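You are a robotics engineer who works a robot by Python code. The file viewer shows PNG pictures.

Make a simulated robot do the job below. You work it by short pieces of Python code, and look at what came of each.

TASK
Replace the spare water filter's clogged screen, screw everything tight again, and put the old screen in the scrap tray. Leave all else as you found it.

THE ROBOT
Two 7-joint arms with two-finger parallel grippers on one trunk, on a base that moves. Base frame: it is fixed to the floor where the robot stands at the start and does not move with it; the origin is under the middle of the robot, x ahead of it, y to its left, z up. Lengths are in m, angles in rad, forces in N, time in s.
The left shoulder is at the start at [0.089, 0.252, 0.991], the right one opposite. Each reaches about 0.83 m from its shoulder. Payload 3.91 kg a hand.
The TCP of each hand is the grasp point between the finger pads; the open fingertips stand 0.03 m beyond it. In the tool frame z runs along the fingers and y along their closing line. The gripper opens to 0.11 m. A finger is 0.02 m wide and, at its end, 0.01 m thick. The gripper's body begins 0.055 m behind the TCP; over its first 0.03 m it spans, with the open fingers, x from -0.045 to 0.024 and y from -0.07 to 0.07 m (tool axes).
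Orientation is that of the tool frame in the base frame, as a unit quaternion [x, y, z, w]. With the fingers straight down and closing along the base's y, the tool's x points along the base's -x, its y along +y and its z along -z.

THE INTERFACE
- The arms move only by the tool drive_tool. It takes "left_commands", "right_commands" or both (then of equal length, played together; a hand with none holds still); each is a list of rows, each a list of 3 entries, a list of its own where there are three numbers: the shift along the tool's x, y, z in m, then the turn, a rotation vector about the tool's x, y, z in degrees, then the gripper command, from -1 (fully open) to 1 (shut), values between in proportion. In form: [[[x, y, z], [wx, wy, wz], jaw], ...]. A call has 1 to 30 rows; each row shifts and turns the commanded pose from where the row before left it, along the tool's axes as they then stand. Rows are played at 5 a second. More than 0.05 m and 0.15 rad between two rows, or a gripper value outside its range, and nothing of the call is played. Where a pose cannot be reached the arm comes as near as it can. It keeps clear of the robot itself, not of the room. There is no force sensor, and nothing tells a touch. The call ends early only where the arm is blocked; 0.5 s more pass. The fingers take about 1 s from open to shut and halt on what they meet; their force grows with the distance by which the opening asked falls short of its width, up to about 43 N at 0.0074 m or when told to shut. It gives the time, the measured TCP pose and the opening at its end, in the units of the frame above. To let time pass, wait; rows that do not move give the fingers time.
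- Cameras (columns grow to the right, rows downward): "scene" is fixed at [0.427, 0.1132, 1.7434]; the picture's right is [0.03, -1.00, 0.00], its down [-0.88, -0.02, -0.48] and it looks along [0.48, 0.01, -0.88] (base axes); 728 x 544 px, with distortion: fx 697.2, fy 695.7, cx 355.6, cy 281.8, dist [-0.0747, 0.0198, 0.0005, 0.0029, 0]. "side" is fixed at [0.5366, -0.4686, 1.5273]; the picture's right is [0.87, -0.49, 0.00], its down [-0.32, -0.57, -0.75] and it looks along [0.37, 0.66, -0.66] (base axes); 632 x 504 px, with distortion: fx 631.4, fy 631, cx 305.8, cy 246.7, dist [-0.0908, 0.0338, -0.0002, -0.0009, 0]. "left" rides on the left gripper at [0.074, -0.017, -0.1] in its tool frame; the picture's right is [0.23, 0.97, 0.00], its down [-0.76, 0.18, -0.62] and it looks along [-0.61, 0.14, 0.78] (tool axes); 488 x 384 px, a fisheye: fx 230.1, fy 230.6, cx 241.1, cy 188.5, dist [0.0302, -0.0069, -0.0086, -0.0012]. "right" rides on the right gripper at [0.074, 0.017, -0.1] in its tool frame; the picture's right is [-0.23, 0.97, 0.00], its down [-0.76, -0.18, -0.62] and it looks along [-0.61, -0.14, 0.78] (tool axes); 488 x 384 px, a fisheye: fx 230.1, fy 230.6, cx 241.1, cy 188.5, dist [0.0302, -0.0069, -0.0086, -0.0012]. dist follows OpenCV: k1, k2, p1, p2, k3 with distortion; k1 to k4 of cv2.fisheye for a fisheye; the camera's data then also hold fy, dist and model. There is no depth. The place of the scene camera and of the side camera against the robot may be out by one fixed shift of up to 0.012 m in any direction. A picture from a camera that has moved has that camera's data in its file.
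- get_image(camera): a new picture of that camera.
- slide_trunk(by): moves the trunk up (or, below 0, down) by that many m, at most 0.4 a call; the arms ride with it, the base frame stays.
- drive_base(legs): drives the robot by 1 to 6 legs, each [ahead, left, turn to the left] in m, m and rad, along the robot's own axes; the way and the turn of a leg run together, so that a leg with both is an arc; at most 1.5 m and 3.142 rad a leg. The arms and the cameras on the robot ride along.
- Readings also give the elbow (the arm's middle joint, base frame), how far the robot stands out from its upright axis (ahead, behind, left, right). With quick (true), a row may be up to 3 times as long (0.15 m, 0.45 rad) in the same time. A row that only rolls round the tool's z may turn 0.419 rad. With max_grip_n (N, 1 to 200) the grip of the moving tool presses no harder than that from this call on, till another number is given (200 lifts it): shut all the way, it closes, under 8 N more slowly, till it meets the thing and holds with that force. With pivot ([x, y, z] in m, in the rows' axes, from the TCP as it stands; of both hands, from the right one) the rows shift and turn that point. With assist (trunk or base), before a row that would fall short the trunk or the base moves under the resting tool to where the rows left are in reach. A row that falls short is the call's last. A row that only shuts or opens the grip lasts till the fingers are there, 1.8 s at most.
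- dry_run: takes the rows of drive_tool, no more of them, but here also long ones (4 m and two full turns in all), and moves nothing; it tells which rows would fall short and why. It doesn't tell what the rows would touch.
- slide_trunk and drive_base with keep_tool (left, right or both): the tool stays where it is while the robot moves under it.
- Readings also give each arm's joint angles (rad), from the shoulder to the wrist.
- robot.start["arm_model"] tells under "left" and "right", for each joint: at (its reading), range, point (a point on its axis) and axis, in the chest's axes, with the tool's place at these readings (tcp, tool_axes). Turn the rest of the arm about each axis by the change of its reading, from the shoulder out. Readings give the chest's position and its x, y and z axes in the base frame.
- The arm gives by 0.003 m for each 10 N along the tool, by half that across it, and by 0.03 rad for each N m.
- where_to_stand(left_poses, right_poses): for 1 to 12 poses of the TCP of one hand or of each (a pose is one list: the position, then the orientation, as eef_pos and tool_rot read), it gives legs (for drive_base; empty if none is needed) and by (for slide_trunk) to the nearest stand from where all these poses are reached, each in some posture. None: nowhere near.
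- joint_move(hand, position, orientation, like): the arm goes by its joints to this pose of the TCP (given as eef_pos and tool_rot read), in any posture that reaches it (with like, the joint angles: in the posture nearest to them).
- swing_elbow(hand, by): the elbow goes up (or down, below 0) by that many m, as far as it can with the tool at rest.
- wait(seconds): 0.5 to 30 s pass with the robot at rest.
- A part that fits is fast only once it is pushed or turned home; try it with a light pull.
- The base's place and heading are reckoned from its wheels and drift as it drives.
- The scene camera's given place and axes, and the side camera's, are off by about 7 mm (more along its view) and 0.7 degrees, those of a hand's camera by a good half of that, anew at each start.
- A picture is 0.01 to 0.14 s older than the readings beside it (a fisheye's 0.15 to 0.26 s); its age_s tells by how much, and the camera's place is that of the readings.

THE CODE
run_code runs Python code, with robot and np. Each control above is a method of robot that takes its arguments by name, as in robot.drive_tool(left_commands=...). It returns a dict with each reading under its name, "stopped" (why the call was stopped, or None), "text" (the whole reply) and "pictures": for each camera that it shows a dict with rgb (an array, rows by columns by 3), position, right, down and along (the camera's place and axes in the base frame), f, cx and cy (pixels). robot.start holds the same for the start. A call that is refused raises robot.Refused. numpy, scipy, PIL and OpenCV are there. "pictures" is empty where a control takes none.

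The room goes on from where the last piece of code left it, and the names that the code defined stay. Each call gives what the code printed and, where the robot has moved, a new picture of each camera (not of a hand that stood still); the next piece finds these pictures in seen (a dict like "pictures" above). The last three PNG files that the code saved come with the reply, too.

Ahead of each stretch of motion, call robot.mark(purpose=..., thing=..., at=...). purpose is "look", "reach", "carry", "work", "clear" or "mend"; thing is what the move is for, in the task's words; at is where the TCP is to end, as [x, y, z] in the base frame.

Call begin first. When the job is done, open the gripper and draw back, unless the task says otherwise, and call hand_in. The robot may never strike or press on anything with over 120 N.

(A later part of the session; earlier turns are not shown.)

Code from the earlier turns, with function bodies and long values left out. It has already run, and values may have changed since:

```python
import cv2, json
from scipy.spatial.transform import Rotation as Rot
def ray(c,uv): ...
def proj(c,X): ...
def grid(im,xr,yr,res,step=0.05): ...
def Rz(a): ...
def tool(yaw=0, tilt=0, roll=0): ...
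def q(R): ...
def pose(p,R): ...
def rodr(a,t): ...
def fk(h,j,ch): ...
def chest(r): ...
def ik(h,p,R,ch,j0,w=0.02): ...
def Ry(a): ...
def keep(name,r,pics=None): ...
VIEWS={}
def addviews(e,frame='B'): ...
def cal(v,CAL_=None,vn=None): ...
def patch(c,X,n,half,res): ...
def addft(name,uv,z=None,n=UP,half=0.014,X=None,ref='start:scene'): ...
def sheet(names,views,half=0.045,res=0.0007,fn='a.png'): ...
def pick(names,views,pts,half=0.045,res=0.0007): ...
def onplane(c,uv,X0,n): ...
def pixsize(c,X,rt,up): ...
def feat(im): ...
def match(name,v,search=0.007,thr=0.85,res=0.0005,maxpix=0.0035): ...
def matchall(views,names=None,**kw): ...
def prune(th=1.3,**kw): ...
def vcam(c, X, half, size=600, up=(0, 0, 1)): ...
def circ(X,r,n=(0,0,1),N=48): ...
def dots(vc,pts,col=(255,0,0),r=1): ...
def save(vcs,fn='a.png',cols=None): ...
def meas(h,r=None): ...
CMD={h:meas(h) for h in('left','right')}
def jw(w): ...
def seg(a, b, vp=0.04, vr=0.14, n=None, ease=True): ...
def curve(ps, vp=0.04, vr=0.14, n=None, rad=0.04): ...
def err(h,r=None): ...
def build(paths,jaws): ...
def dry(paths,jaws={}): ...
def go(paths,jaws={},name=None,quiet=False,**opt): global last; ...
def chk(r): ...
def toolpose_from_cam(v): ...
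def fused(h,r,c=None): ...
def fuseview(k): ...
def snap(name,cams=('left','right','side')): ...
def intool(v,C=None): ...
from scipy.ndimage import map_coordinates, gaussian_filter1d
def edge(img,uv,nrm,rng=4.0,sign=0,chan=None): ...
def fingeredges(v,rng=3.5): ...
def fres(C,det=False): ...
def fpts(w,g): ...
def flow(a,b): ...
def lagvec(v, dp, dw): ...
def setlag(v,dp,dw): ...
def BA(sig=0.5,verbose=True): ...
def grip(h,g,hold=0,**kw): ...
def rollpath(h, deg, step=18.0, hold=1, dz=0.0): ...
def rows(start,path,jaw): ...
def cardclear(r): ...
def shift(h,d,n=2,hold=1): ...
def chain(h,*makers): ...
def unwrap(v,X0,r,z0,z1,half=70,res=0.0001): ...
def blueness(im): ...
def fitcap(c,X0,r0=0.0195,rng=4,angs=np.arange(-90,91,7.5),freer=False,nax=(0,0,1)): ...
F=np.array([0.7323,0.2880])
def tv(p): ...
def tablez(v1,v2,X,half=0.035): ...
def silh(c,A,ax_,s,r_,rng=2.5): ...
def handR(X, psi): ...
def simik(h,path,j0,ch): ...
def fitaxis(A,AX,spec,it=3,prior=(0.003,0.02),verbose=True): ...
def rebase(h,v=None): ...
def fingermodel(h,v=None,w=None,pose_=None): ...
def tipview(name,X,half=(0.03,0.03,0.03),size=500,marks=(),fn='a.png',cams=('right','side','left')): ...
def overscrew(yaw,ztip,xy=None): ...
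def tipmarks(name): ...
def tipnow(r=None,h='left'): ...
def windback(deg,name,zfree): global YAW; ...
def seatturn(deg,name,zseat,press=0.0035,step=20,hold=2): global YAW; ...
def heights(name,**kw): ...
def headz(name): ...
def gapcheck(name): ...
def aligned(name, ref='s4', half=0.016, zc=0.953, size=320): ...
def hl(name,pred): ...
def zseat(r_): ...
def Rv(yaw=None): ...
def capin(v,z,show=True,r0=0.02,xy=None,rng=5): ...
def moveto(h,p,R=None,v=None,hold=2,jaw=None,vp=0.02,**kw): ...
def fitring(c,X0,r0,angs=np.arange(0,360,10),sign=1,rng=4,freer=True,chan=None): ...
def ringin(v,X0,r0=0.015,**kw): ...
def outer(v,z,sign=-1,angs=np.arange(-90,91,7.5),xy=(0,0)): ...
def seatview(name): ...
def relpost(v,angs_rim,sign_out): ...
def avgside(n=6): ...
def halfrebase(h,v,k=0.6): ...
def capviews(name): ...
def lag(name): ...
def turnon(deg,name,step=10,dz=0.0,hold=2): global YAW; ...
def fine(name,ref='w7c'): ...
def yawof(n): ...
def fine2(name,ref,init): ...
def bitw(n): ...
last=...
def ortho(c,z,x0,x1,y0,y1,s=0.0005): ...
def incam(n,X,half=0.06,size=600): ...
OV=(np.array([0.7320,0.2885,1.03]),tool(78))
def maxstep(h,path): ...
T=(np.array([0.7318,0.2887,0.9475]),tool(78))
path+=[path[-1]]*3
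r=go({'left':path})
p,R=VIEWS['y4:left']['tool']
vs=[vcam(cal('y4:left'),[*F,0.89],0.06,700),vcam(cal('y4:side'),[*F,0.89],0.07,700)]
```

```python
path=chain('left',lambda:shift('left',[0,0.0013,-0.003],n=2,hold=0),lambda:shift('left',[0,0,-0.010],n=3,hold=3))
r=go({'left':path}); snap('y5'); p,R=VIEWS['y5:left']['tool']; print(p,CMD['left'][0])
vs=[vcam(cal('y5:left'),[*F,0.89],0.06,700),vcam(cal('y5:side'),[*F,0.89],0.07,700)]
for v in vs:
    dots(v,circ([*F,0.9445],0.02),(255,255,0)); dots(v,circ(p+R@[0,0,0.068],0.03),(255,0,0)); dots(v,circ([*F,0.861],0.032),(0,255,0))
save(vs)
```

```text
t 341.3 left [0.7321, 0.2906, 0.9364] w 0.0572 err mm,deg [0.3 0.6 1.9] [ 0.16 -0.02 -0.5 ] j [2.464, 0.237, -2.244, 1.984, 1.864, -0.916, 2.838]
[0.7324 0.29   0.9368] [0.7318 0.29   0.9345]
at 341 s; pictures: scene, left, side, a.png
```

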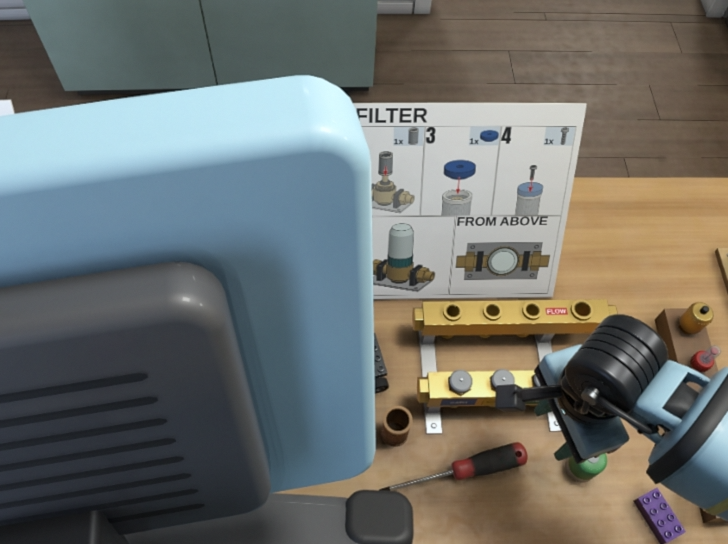

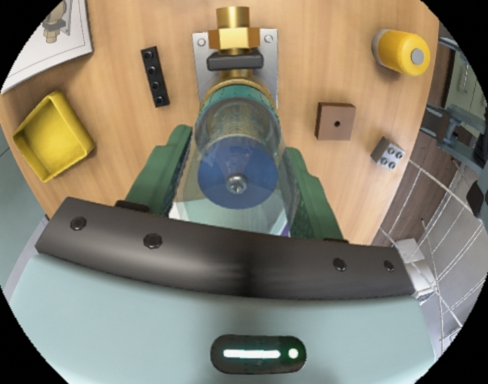

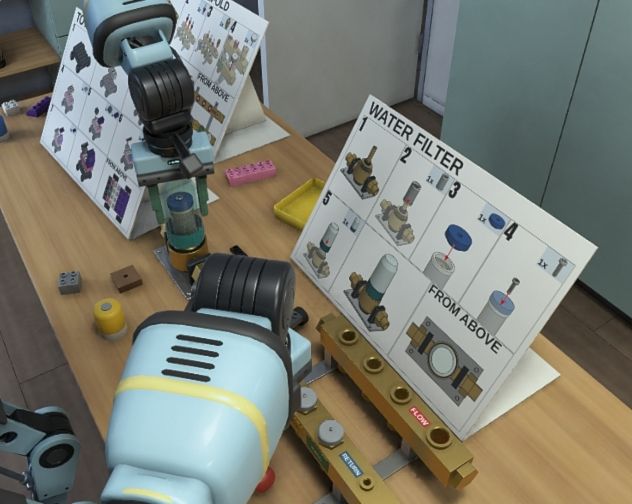

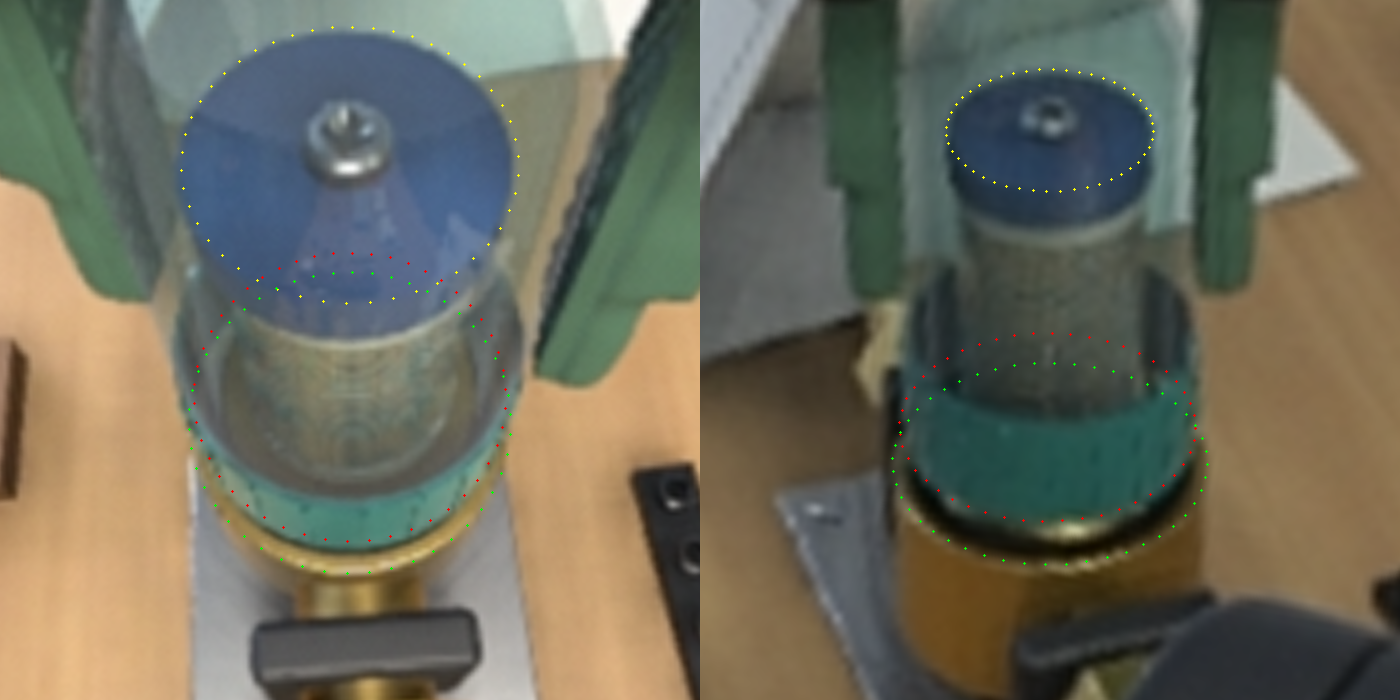

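```python
AX=np.array([0.7321,0.2886,0])
def axroll(deg,step=19.,hold=1,dz=0.0,h='left'):
    p,R=CMD[h]; n=max(2,int(np.ceil(abs(deg)/step*1.25))); t=np.arange(1,n+1)/n; t=0.5*t+0.5*(3*t**2-2*t**3)
    out=[(AX+Rz(deg*s)@(p-AX)+[0,0,dz*s],R@Rz(-deg*s)) for s in t]; return out+[out[-1]]*hold
robot.mark(purpose='work',thing='filter bowl',at=[0.7321,0.2886,0.929])
p,R=CMD['left']; a=(np.array([0.7321,0.2892,p[2]]),R)
path=chain('left',lambda:[a],lambda:rollpath('left',-330,18,hold=3,dz=-0.0018))
path=[(np.array([*(AX[:2]+(Rz(np.degrees(np.arctan2(-Rr[1,0],-Rr[0,0]))-78)@(a[0]-AX))[:2]),pp[2]]),Rr) for pp,Rr in path]
print(maxstep('left',path),len(path)); d=dry({'left':path})
```

```text
(np.float64(0.000854400374531763), 0.3129026627250124) 27
27 rows: every row is in reach
at 341 s; pictures: scene, side
```

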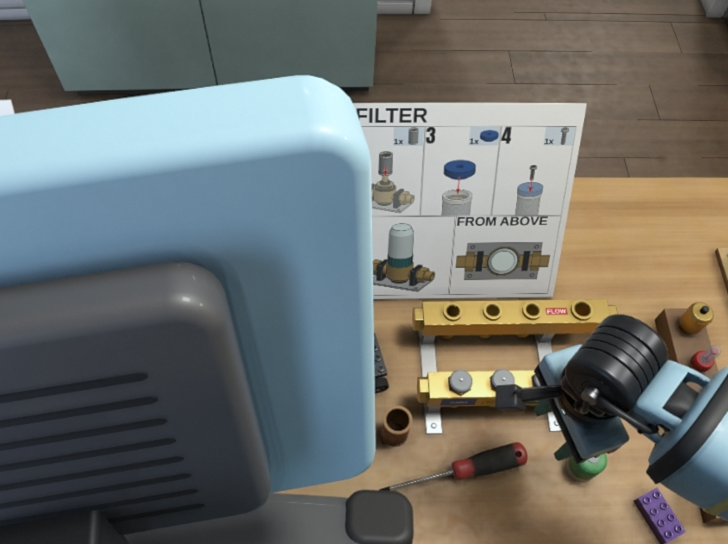

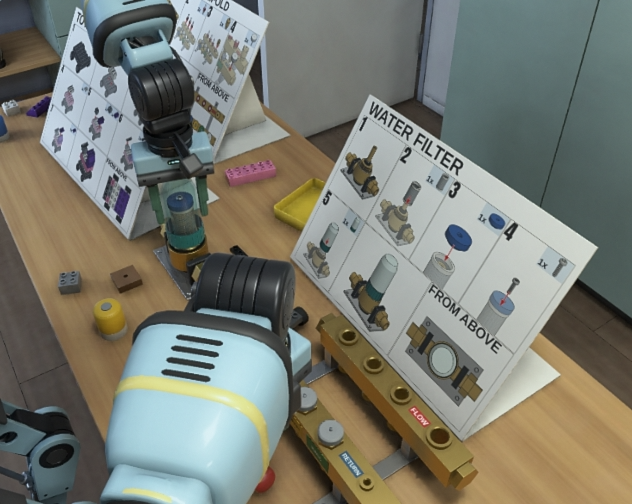

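```python
p,R=CMD['left']; a=(np.array([0.7320,0.2889,p[2]]),R)
path=chain('left',lambda:[a],lambda:rollpath('left',-330,18,hold=3,dz=-0.0018))
r=go({'left':path}); YAW=78-330; print(cardclear(r)); snap('y6'); p,R=VIEWS['y6:left']['tool']; print(p,CMD['left'][0],lag('y6'))
def rimz(name):
    vc=vcam(cal(name+':side'),[*F,0.875],0.05,500); im=vc['rgb'].astype(float); t=(im[...,1]-im[...,0])[:,215:285].mean(1)
    d=gaussian_filter1d(t,5,order=1); out=[]
    for sg,lo,hi in ((1,150,290),(-1,290,420)):
        m=sg*d[lo:hi]; i=m.argmax(); l=h=i
        while l>0 and m[l-1]>0.5*m[i]: l-=1
        while h<len(m)-1 and m[h+1]>0.5*m[i]: h+=1
        w=m[l:h+1]-0.5*m[i]; y=lo+np.arange(l,h+1)@w/w.sum()
        o,dd=ray(vc,(249.5,y)); hd=np.linalg.norm(vc['position'][:2]-F)-0.03; out.append(round(float(o[2]+dd[2]*hd/np.hypot(dd[0],dd[1])),4))
    return out
for n in ('l2','l3','l4','l14','y5','y6'): print(n,rimz(n))
save([vcam(cal(n+':side'),[*F,0.875],0.05,500) for n in ('l4','y5','y6')])
```

```text
t 346.8 left [0.732, 0.2895, 0.9347] w 0.0572 err mm,deg [0.  0.6 2. ] [ 0.29  0.21 -0.43] j [2.199, 0.379, -1.953, 1.981, 1.651, -1.223, -2.852]
([0.183, 0.169, 0.156, 0.144, 0.136, 0.145, 0.17], array([0.697 , 0.5773, 1.2294]))
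[0.7319 0.2895 0.9348] [0.732  0.2889 0.9327] [ 0.28  0.19 -0.38]
l2 [0.9225, 0.8575]
l3 [0.9226, 0.8656]
l4 [0.9224, 0.8577]
l14 [0.9226, 0.8692]
y5 [0.8964, 0.8706]
y6 [0.895, 0.8684]
at 347 s; pictures: scene, left, side, a.png
```

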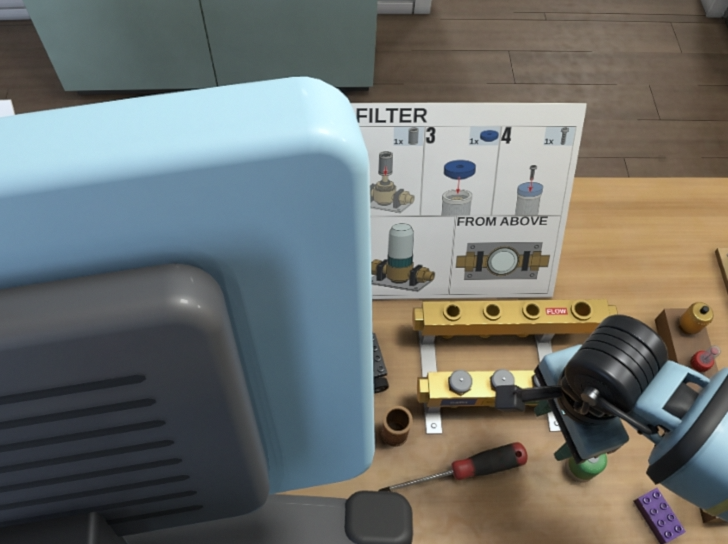

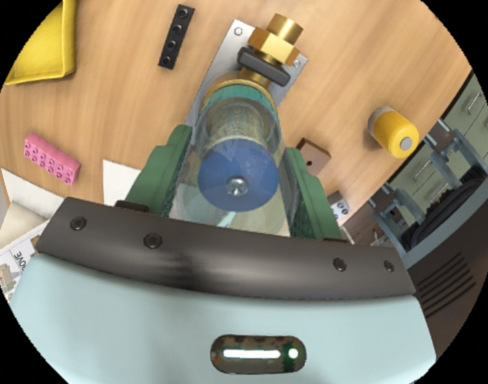

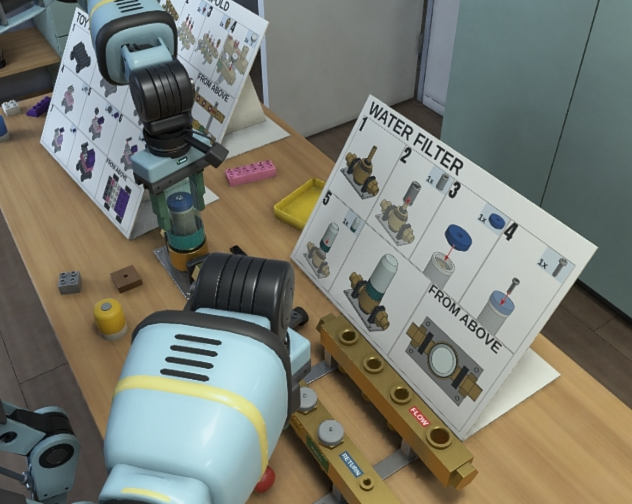

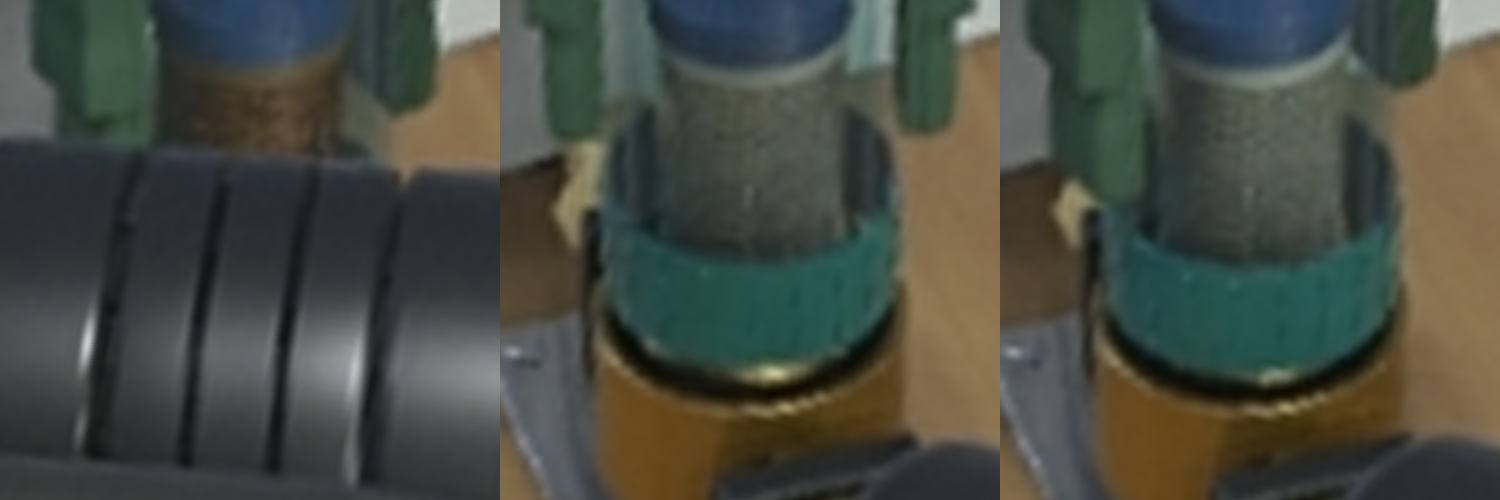

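```python
for n in ('start','l1','r1'):
    try: print(n,rimz(n))
    except Exception as e: print(n,e)
def regrip(z,deg,name):
    global YAW
    p,R=CMD['left']; a=(np.array([0.7320,0.2887,z]),R)
    back=chain('left',lambda:[a,a],lambda:rollpath('left',deg,22,hold=0))
    go({'left':back},{'left':jw(0.074)},quiet=True); YAW+=deg
    r=grip('left',1.0,quiet=True); print('regrip w',r['left_width'],'j7',r['left_joint angles'][6])
    return r
def bowlturn(deg,name,step=19,dz=None,hold=2):
    global YAW
    dz=deg/360*0.002 if dz is None else dz
    r=go({'left':rollpath('left',deg,step,hold=hold,dz=dz)},quiet=True); YAW+=deg; snap(name,('left','side'))
    print(name,'yaw',YAW,'tcp',VIEWS[name+':left']['tool'][0].round(4),'errz',err('left')[0].round(1),'lag',lag(name),'rim',rimz(name),'w',r['left_width'],'card',min(cardclear(r)[0]),'elb',r['left_elbow'],r['stopped']); return r
z=0.9347
for i in (7,8):
    regrip(z,330,f'y{i}a'); r=bowlturn(-330,f'y{i}',dz=-0.0022); z-=0.00183
    if min(cardclear(r)[0])<0.115: break
save([vcam(cal(n+':side'),[*F,0.875],0.05,500) for n in ('y6',f'y{i}','l1')])
```

```text
start [0.8905, 0.8613]
l1 [0.9226, 0.8748]
r1 [0.9221, 0.8689]
regrip w 0.0573 j7 2.843
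y7 yaw -252 tcp [0.7331 0.2884 0.9306] errz [ 1.4  0.1 -2.2] lag [-0.02  0.18 -0.54] rim [0.8933, 0.8645] w 0.0573 card 0.132 elb [0.6994, 0.5754, 1.226] None
regrip w 0.0573 j7 2.85
y8 yaw -252 tcp [0.7327 0.2881 0.9307] errz [ 0.8 -0.6  0.2] lag [-0.13  0.27 -0.57] rim [0.8917, 0.8631] w 0.0573 card 0.131 elb [0.7014, 0.5768, 1.2269] None
at 369 s; pictures: scene, left, side, a.png
```

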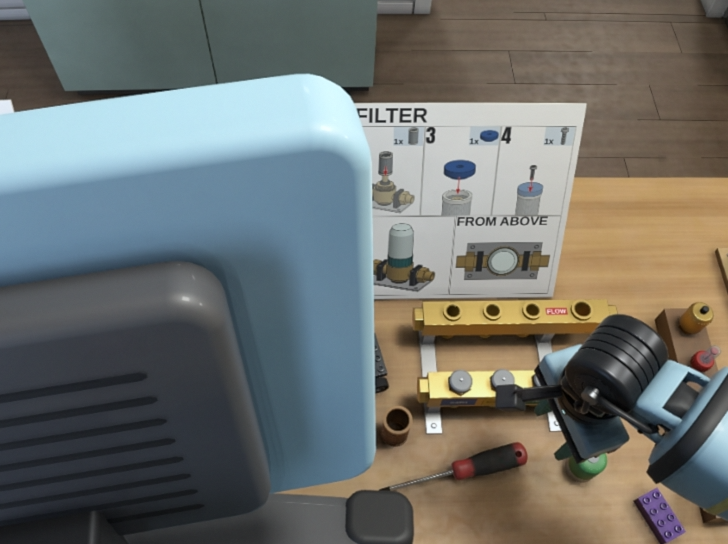

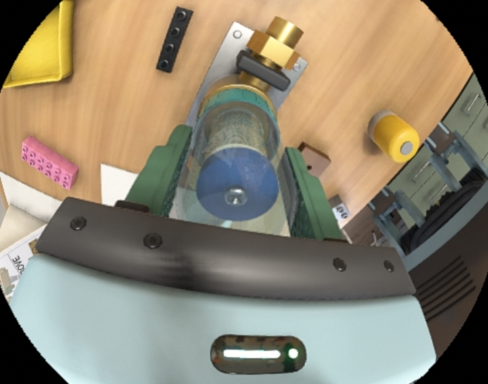

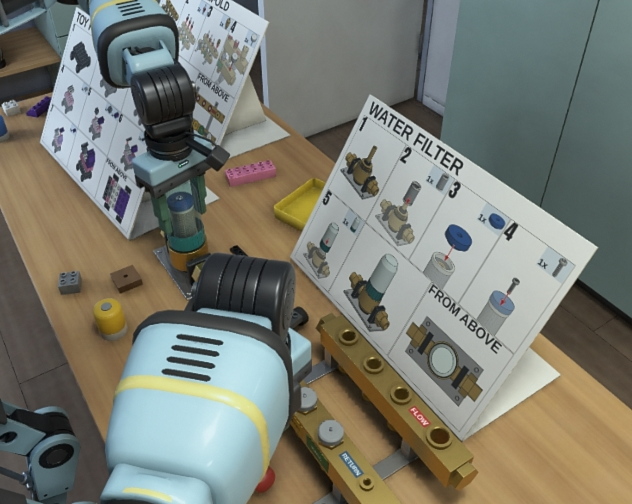

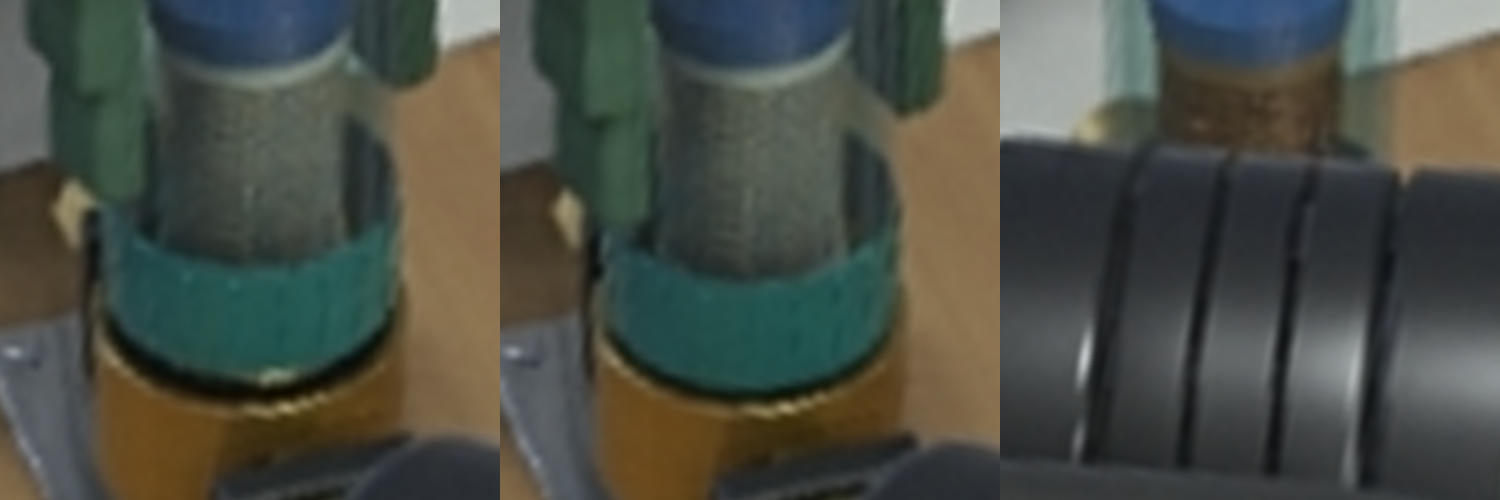

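```python
regrip(z,330,'y9a'); r=bowlturn(-220,'y9',step=17)
if lag('y9')[2]<0.1: r=bowlturn(-110,'y10',step=13)
save([vcam(cal(n+':side'),[*F,0.875],0.05,500) for n in ('y8','y10' if 'y10:side' in VIEWS else 'y9','start')])
```

```text
regrip w 0.0572 j7 2.861
y9 yaw -142 tcp [0.733  0.2881 0.9294] errz [ 0.9 -0.2 -0.7] lag [-0.15 -0.1  -0.47] rim [0.8909, 0.8622] w 0.0572 card 0.137 elb [0.6975, 0.5698, 1.2381] None
y10 yaw -252 tcp [0.7323 0.2876 0.9295] errz [ 0.8 -1.4  0.5] lag [-0.06  0.16 -0.47] rim [0.8907, 0.8618] w 0.0572 card 0.131 elb [0.7002, 0.5742, 1.226] None
at 381 s; pictures: scene, side, a.png
```

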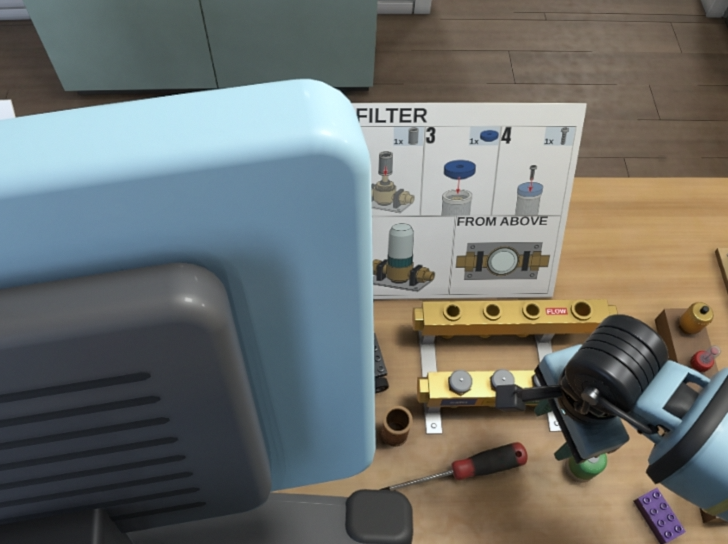

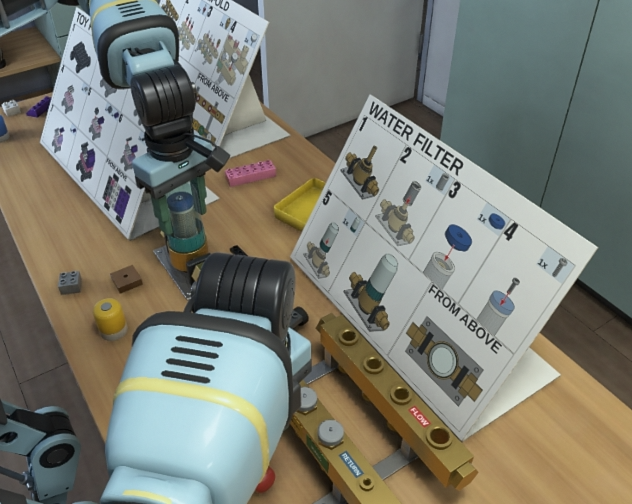

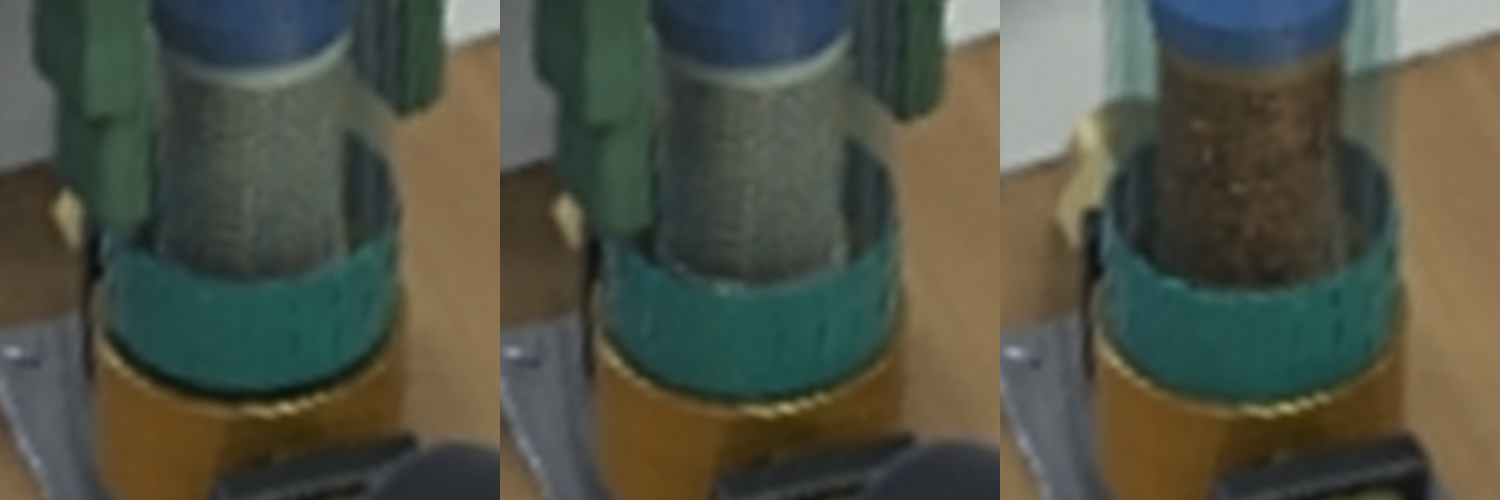

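```python
regrip(0.9293,330,'y11a'); r=bowlturn(-110,'y11',step=12,hold=3)
save([vcam(cal(n+':side'),[*F,0.875],0.05,500) for n in ('y10','y11','start')])
```

```text
regrip w 0.0569 j7 2.866
y11 yaw -32 tcp [0.7319 0.2878 0.9283] errz [ 0.  -0.6 -1.2] lag [ 0.18 -0.24  0.04] rim [0.8902, 0.8613] w 0.0569 card 0.144 elb [0.6962, 0.558, 1.2602] None
at 391 s; pictures: scene, left, side, a.png
```

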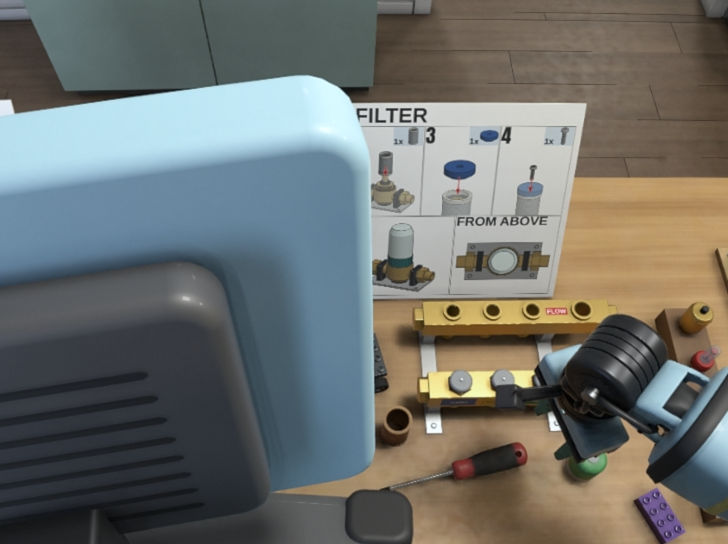

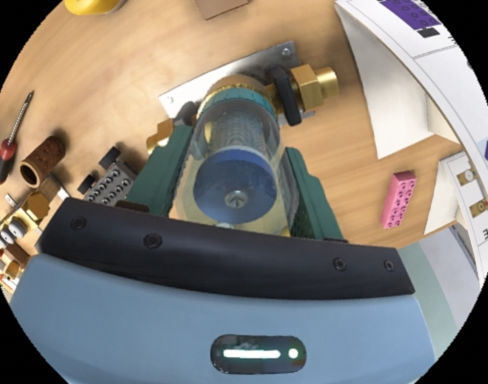

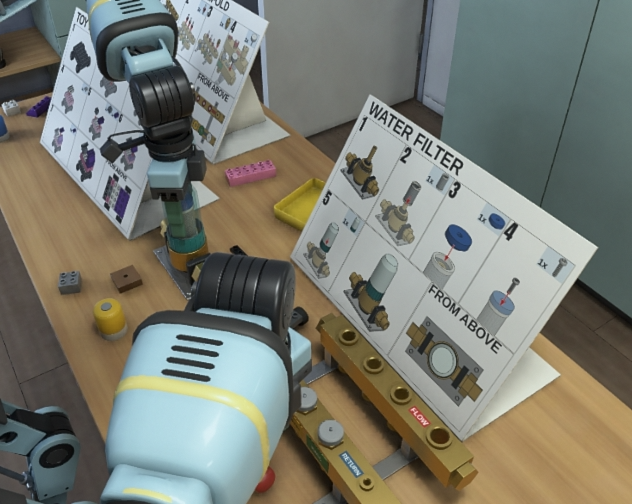

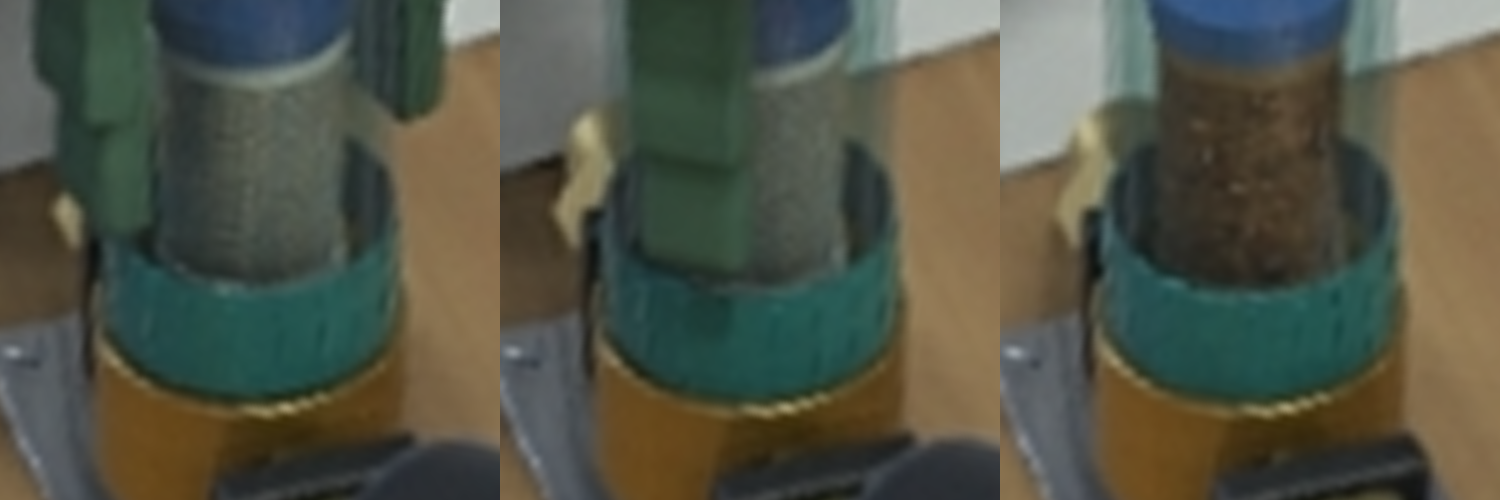

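```python
r=bowlturn(-35,'y12',step=8,hold=3,dz=0)
if lag('y12')[2]<1.0: r=bowlturn(-25,'y13',step=7,hold=3,dz=0)
```

```text
y12 yaw -67 tcp [0.7331 0.2868 0.928 ] errz [ 1.6 -1.3 -1. ] lag [-0.04  0.13  1.36] rim [0.8904, 0.8612] w 0.056 card 0.141 elb [0.6998, 0.5647, 1.2503] None
at 392 s; pictures: scene, left, side
```

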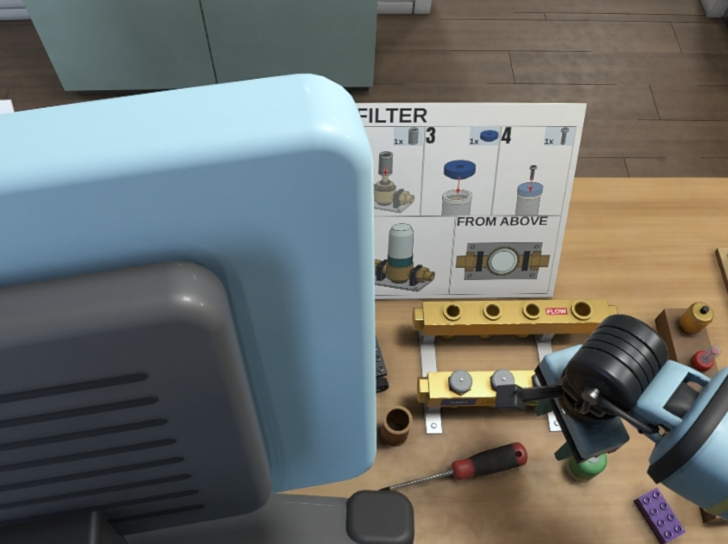

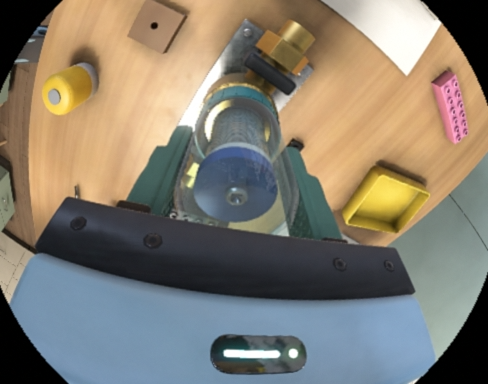

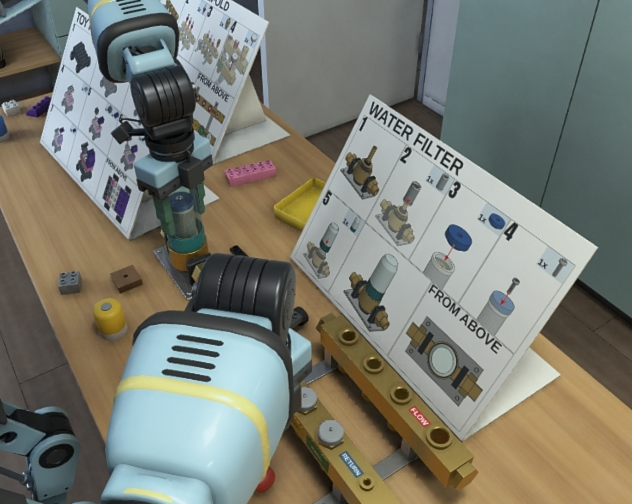

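```python
r=bowlturn(-20,'y13',step=6,hold=3,dz=0)
def unwrap(n,r_=0.030,z0=0.855,z1=0.893):
    c=cal(n); a=np.radians(np.arange(-200,20,0.25)); zz=np.arange(z1,z0,-0.0002); A,Z=np.meshgrid(a,zz)
    uv=proj(c,np.stack([F[0]+r_*np.cos(A).ravel(),F[1]+r_*np.sin(A).ravel(),Z.ravel()],1)).astype(np.float32)
    im=cv2.remap(c['rgb'],uv[:,0].reshape(A.shape),uv[:,1].reshape(A.shape),cv2.INTER_CUBIC); return dict(rgb=np.clip(im*1.8,0,255).astype(np.uint8))
save([unwrap(n+':side') for n in ('start','y11','y12','y13')],'a.png',cols=1)
save([vcam(cal(n+':side'),[*F,0.85],0.09,500) for n in ('start','y11','y13')]+[incam(n+':left',[0,0,0.03],0.05,500) for n in ('y11','y12','y13')],'b.png',cols=3)
```

```text
y13 yaw -87 tcp [0.7323 0.2871 0.928 ] errz [ 1.1 -1.1 -1. ] lag [0.05 0.16 1.05] rim [0.8904, 0.8612] w 0.0573 card 0.14 elb [0.6988, 0.5632, 1.253] None
at 394 s; pictures: scene, left, side, a.png, b.png
```

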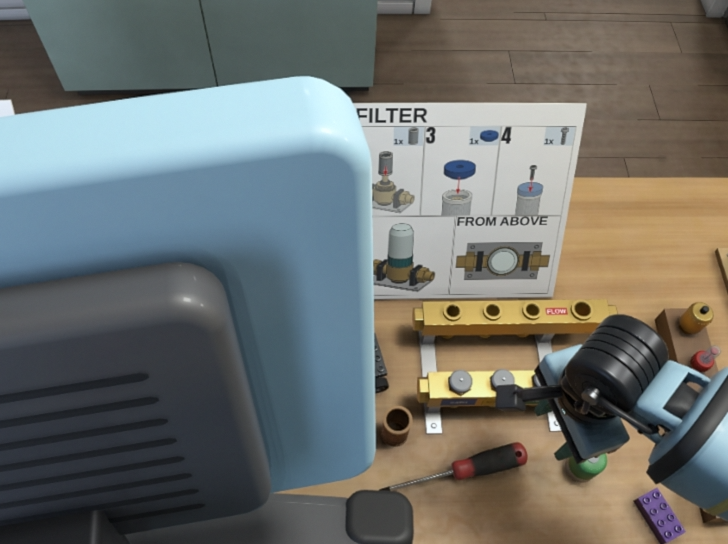

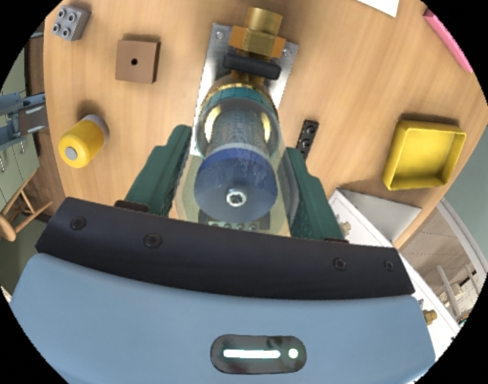

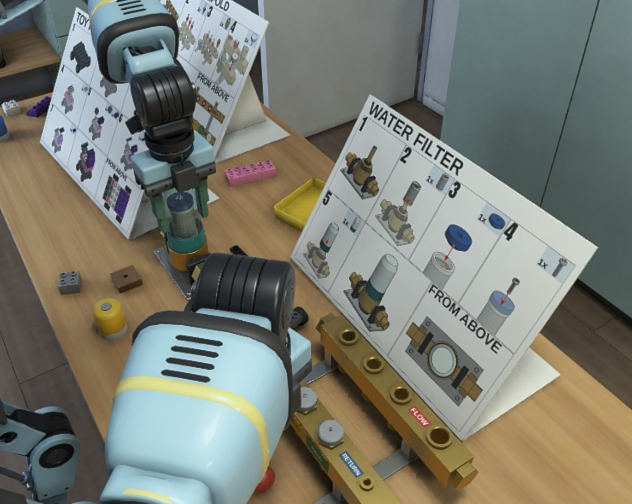

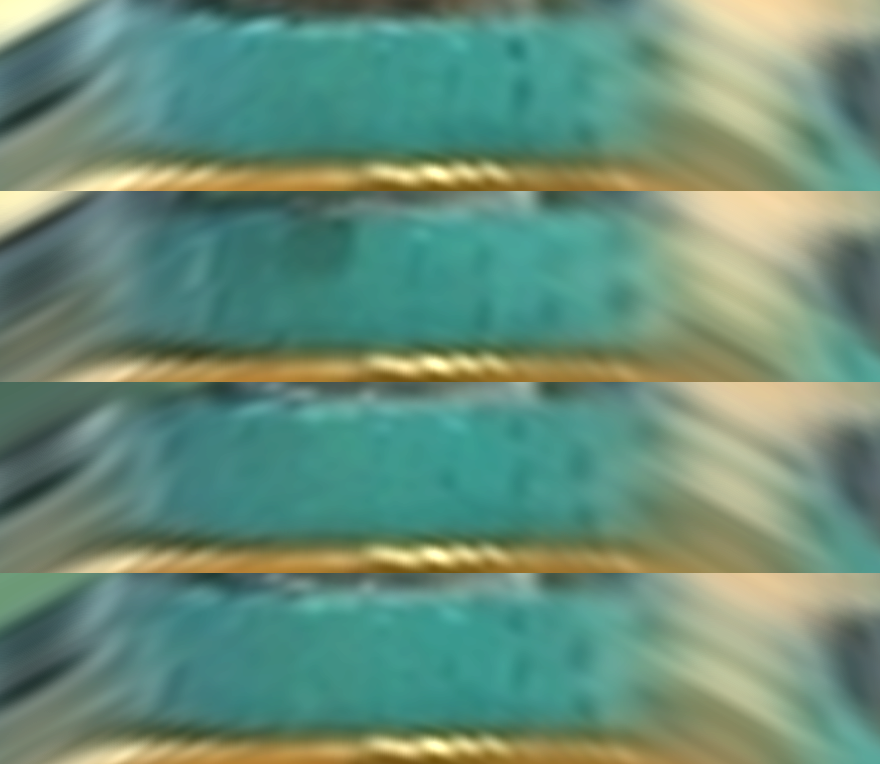

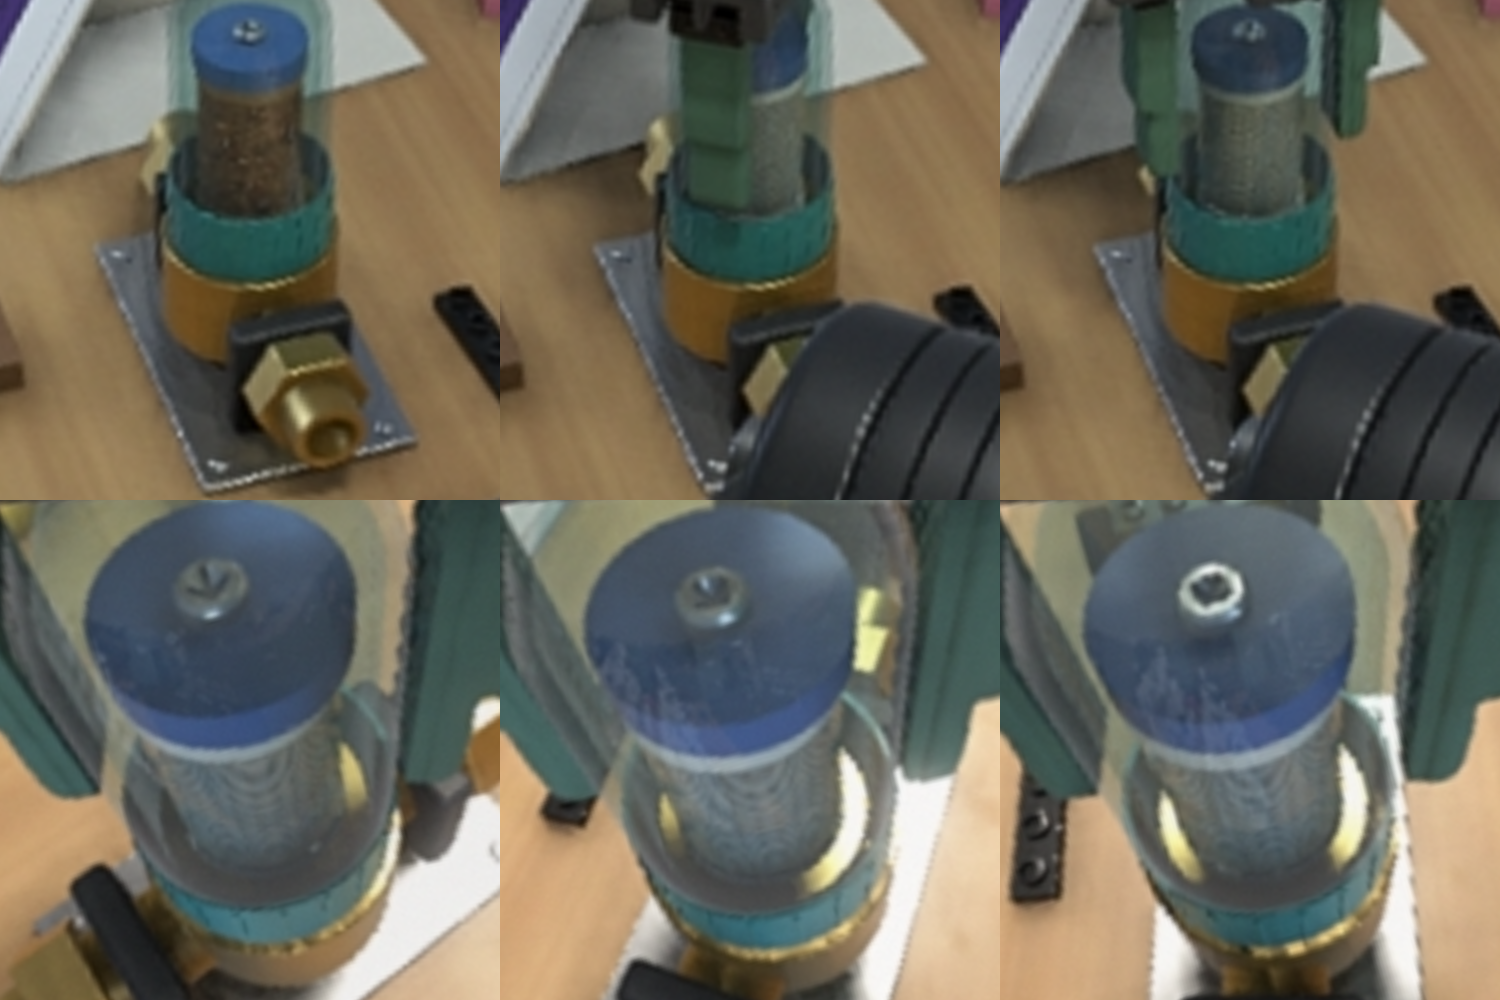

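```python
p,R=CMD['left']; a=(p+[0.0005,-0.0005,0.0025],R@Rz(-1.5))
r=go({'left':[(p+[0,0,0.001],a[1]),a,a,a]}); snap('y14',('left','side')); print(VIEWS['y14:left']['tool'][0],rimz('y14'),lag('y14'))
# plan the old screen's way while standing
OLD=np.array([0.690,0.0405]); PK=(np.array([*OLD,0.864]),tool(-30,22)); TRAY=np.array([0.962,0.322]); PL=(np.array([*TRAY,0.868]),tool(10,22))
ch=chest(last); j=last['right_joint angles']
for T in (PK,(np.array([0.83,0.16,0.98]),tool(-5,22)),(PL[0]+[0,0,0.06],PL[1]),PL):
    j,ep,er=ik('right',T[0],T[1],ch,j); _,_,pts,_=fk('right',j,ch); print(T[0],j.round(2),round(ep,4),round(er,4),'elb',pts[3].round(3),'wr',pts[5].round(3))
vs=[vcam(cal(n),[*OLD,0.835],0.06,500) for n in ('y14:side','y0:left','x4:right')]
for v in vs: dots(v,circ([*OLD,0.8645],0.0187),(0,255,0)); dots(v,circ([*OLD,0.803],0.0187),(255,0,0))
save(vs)
```

```text
t 395.0 left [0.7331, 0.2876, 0.9277] w 0.0573 err mm,deg [ 0.6  -0.6  -3.49] [-0.01  0.16 -0.29] j [2.279, 0.333, -2.058, 1.979, 1.698, -1.112, 0.049]
[0.7323 0.2871 0.928 ] [0.8904, 0.8613] [ 0.03  0.15 -0.41]
[0.69   0.0405 0.864 ] [ 1.77  0.73 -1.86  2.38 -2.3   1.64 -0.9 ] 0.0 0.0001 elb [ 0.64  -0.226  1.105] wr [0.628 0.076 1.04 ]
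[0.83 0.16 0.98] [ 1.98  0.43 -1.61  1.9  -1.97  1.53 -1.57] 0.0 0.0001 elb [ 0.696 -0.136  1.169] wr [0.759 0.166 1.156]
[0.962 0.322 0.928] [ 1.87 -0.19 -1.61  0.8  -1.93  1.23 -2.26] 0.0001 0.0001 elb [0.701 0.069 1.133] wr [0.892 0.31  1.104]
[0.962 0.322 0.868] [ 1.77 -0.24 -1.65  0.7  -1.97  1.13 -2.28] 0.0 0.0 elb [0.691 0.082 1.101] wr [0.892 0.31  1.044]
at 395 s; pictures: scene, side, a.png
```

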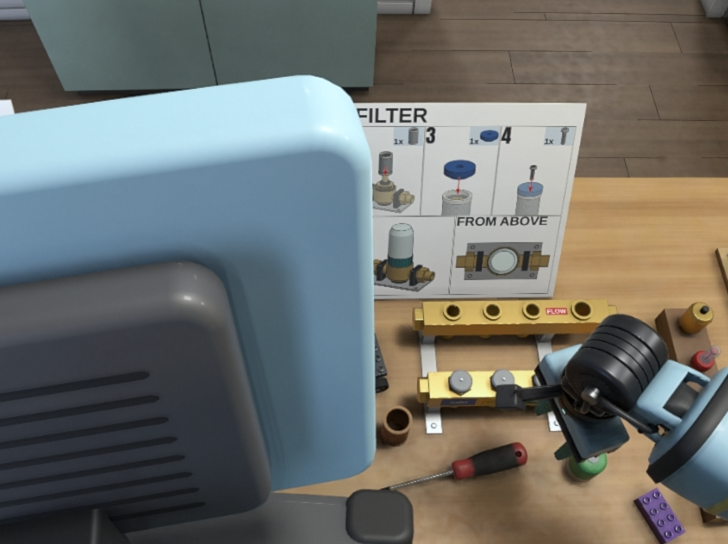

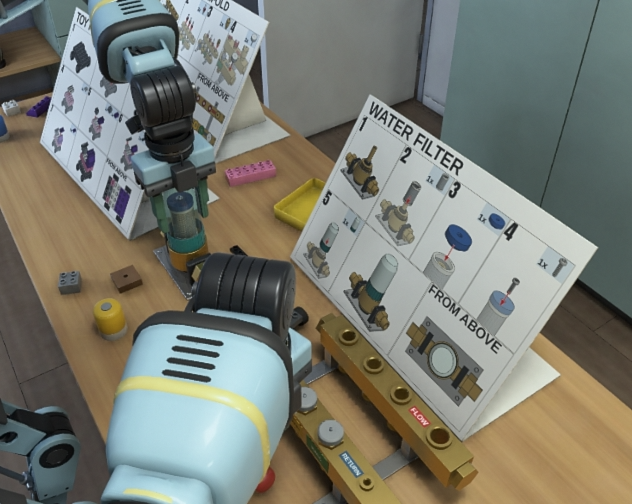

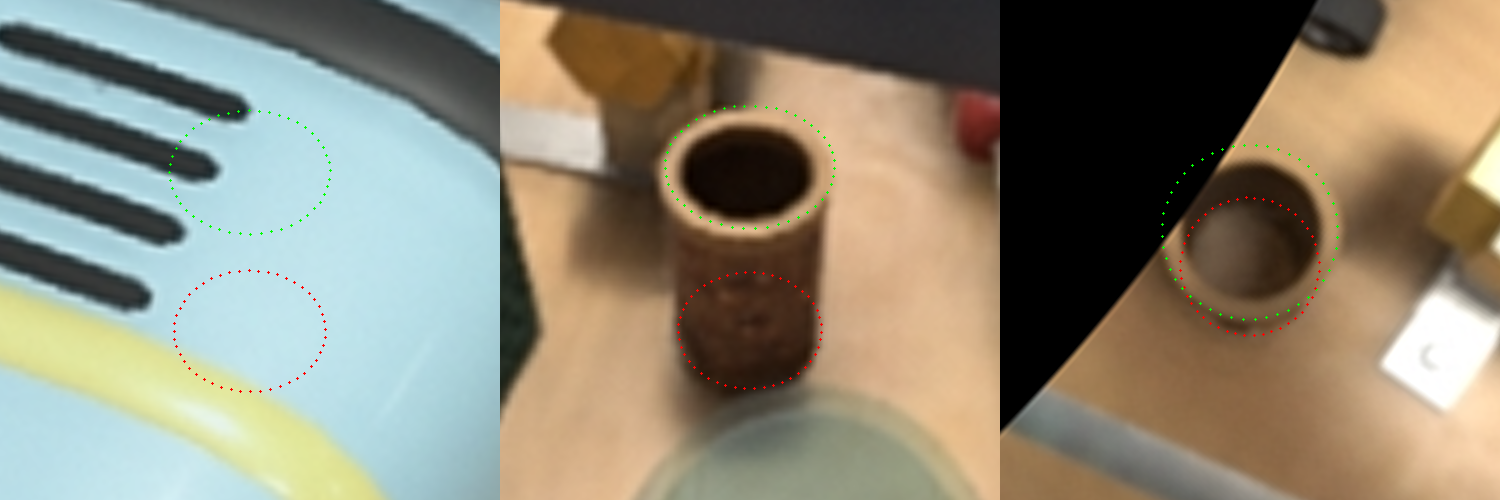

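```python
p,R=CMD['left']; a=(np.array([p[0],p[1],0.929]),R); LP=(np.array([0.655,0.49,1.14]),tool(-87))
pl=[a,a,a]+curve([a,(np.array([p[0],p[1],1.06]),R),(np.array([0.68,0.38,1.135]),R),LP],vp=0.035,rad=0.03)
Rp=tool(-30,22); zh=Rp[:,2]*[1,1,0]; PK=(np.array([*OLD,0.864])-0.014*zh,Rp)
ab=(PK[0]+[0,0,0.055],Rp)
pr=[CMD['right']]*2+curve([CMD['right'],(np.array([0.675,0.0,0.965]),tool(-38,18)),ab],vp=0.025,vr=0.12,rad=0.03); pr+=[pr[-1]]*3
print(len(pl),len(pr)); d=dry({'left':pl,'right':pr})
if 'every row' in d['text']:
    robot.mark(purpose='reach',thing='old screen',at=PK[0].round(4).tolist())
    r=go({'left':pl,'right':pr},{'left':jw(0.078),'right':jw(0.058)}); print(cardclear(r)); snap('z0')
    vs=[vcam(cal('z0:right'),[*OLD,0.84],0.06,600),vcam(cal('z0:side'),[*F,0.88],0.1,600),vcam(cal('start:side'),[*F,0.88],0.1,600)]
    for v in vs[:1]: dots(v,circ([*OLD,0.8645],0.0187),(0,255,0)); dots(v,circ([*OLD,0.803],0.0187),(255,0,0))
    save(vs); print(VIEWS['z0:right']['tool'][0],ab[0])
```

```text
16 15
16 rows: every row is in reach
t 398.8 left [0.659, 0.4881, 1.1383] w 0.0784 err mm,deg [ 4.  -1.9 -1.7] [ 0.08 -0.08 -0.25] j [2.649, 1.098, -1.726, 2.304, 2.089, -1.696, -0.305]
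t 398.8 right [0.686, 0.045, 0.9192] w 0.0578 err mm,deg [0.54 1.88 0.2 ] [-0.08  0.07  0.12] j [1.883, 0.733, -1.772, 2.454, -2.117, 1.705, -0.885]
([0.297, 0.295, 0.294, 0.294, 0.294, 0.295, 0.297], array([0.5286, 0.7635, 1.2755]))
[0.6859 0.0448 0.9193] [0.6855 0.0431 0.919 ]
at 399 s; pictures: scene, right, left, side, a.png
```

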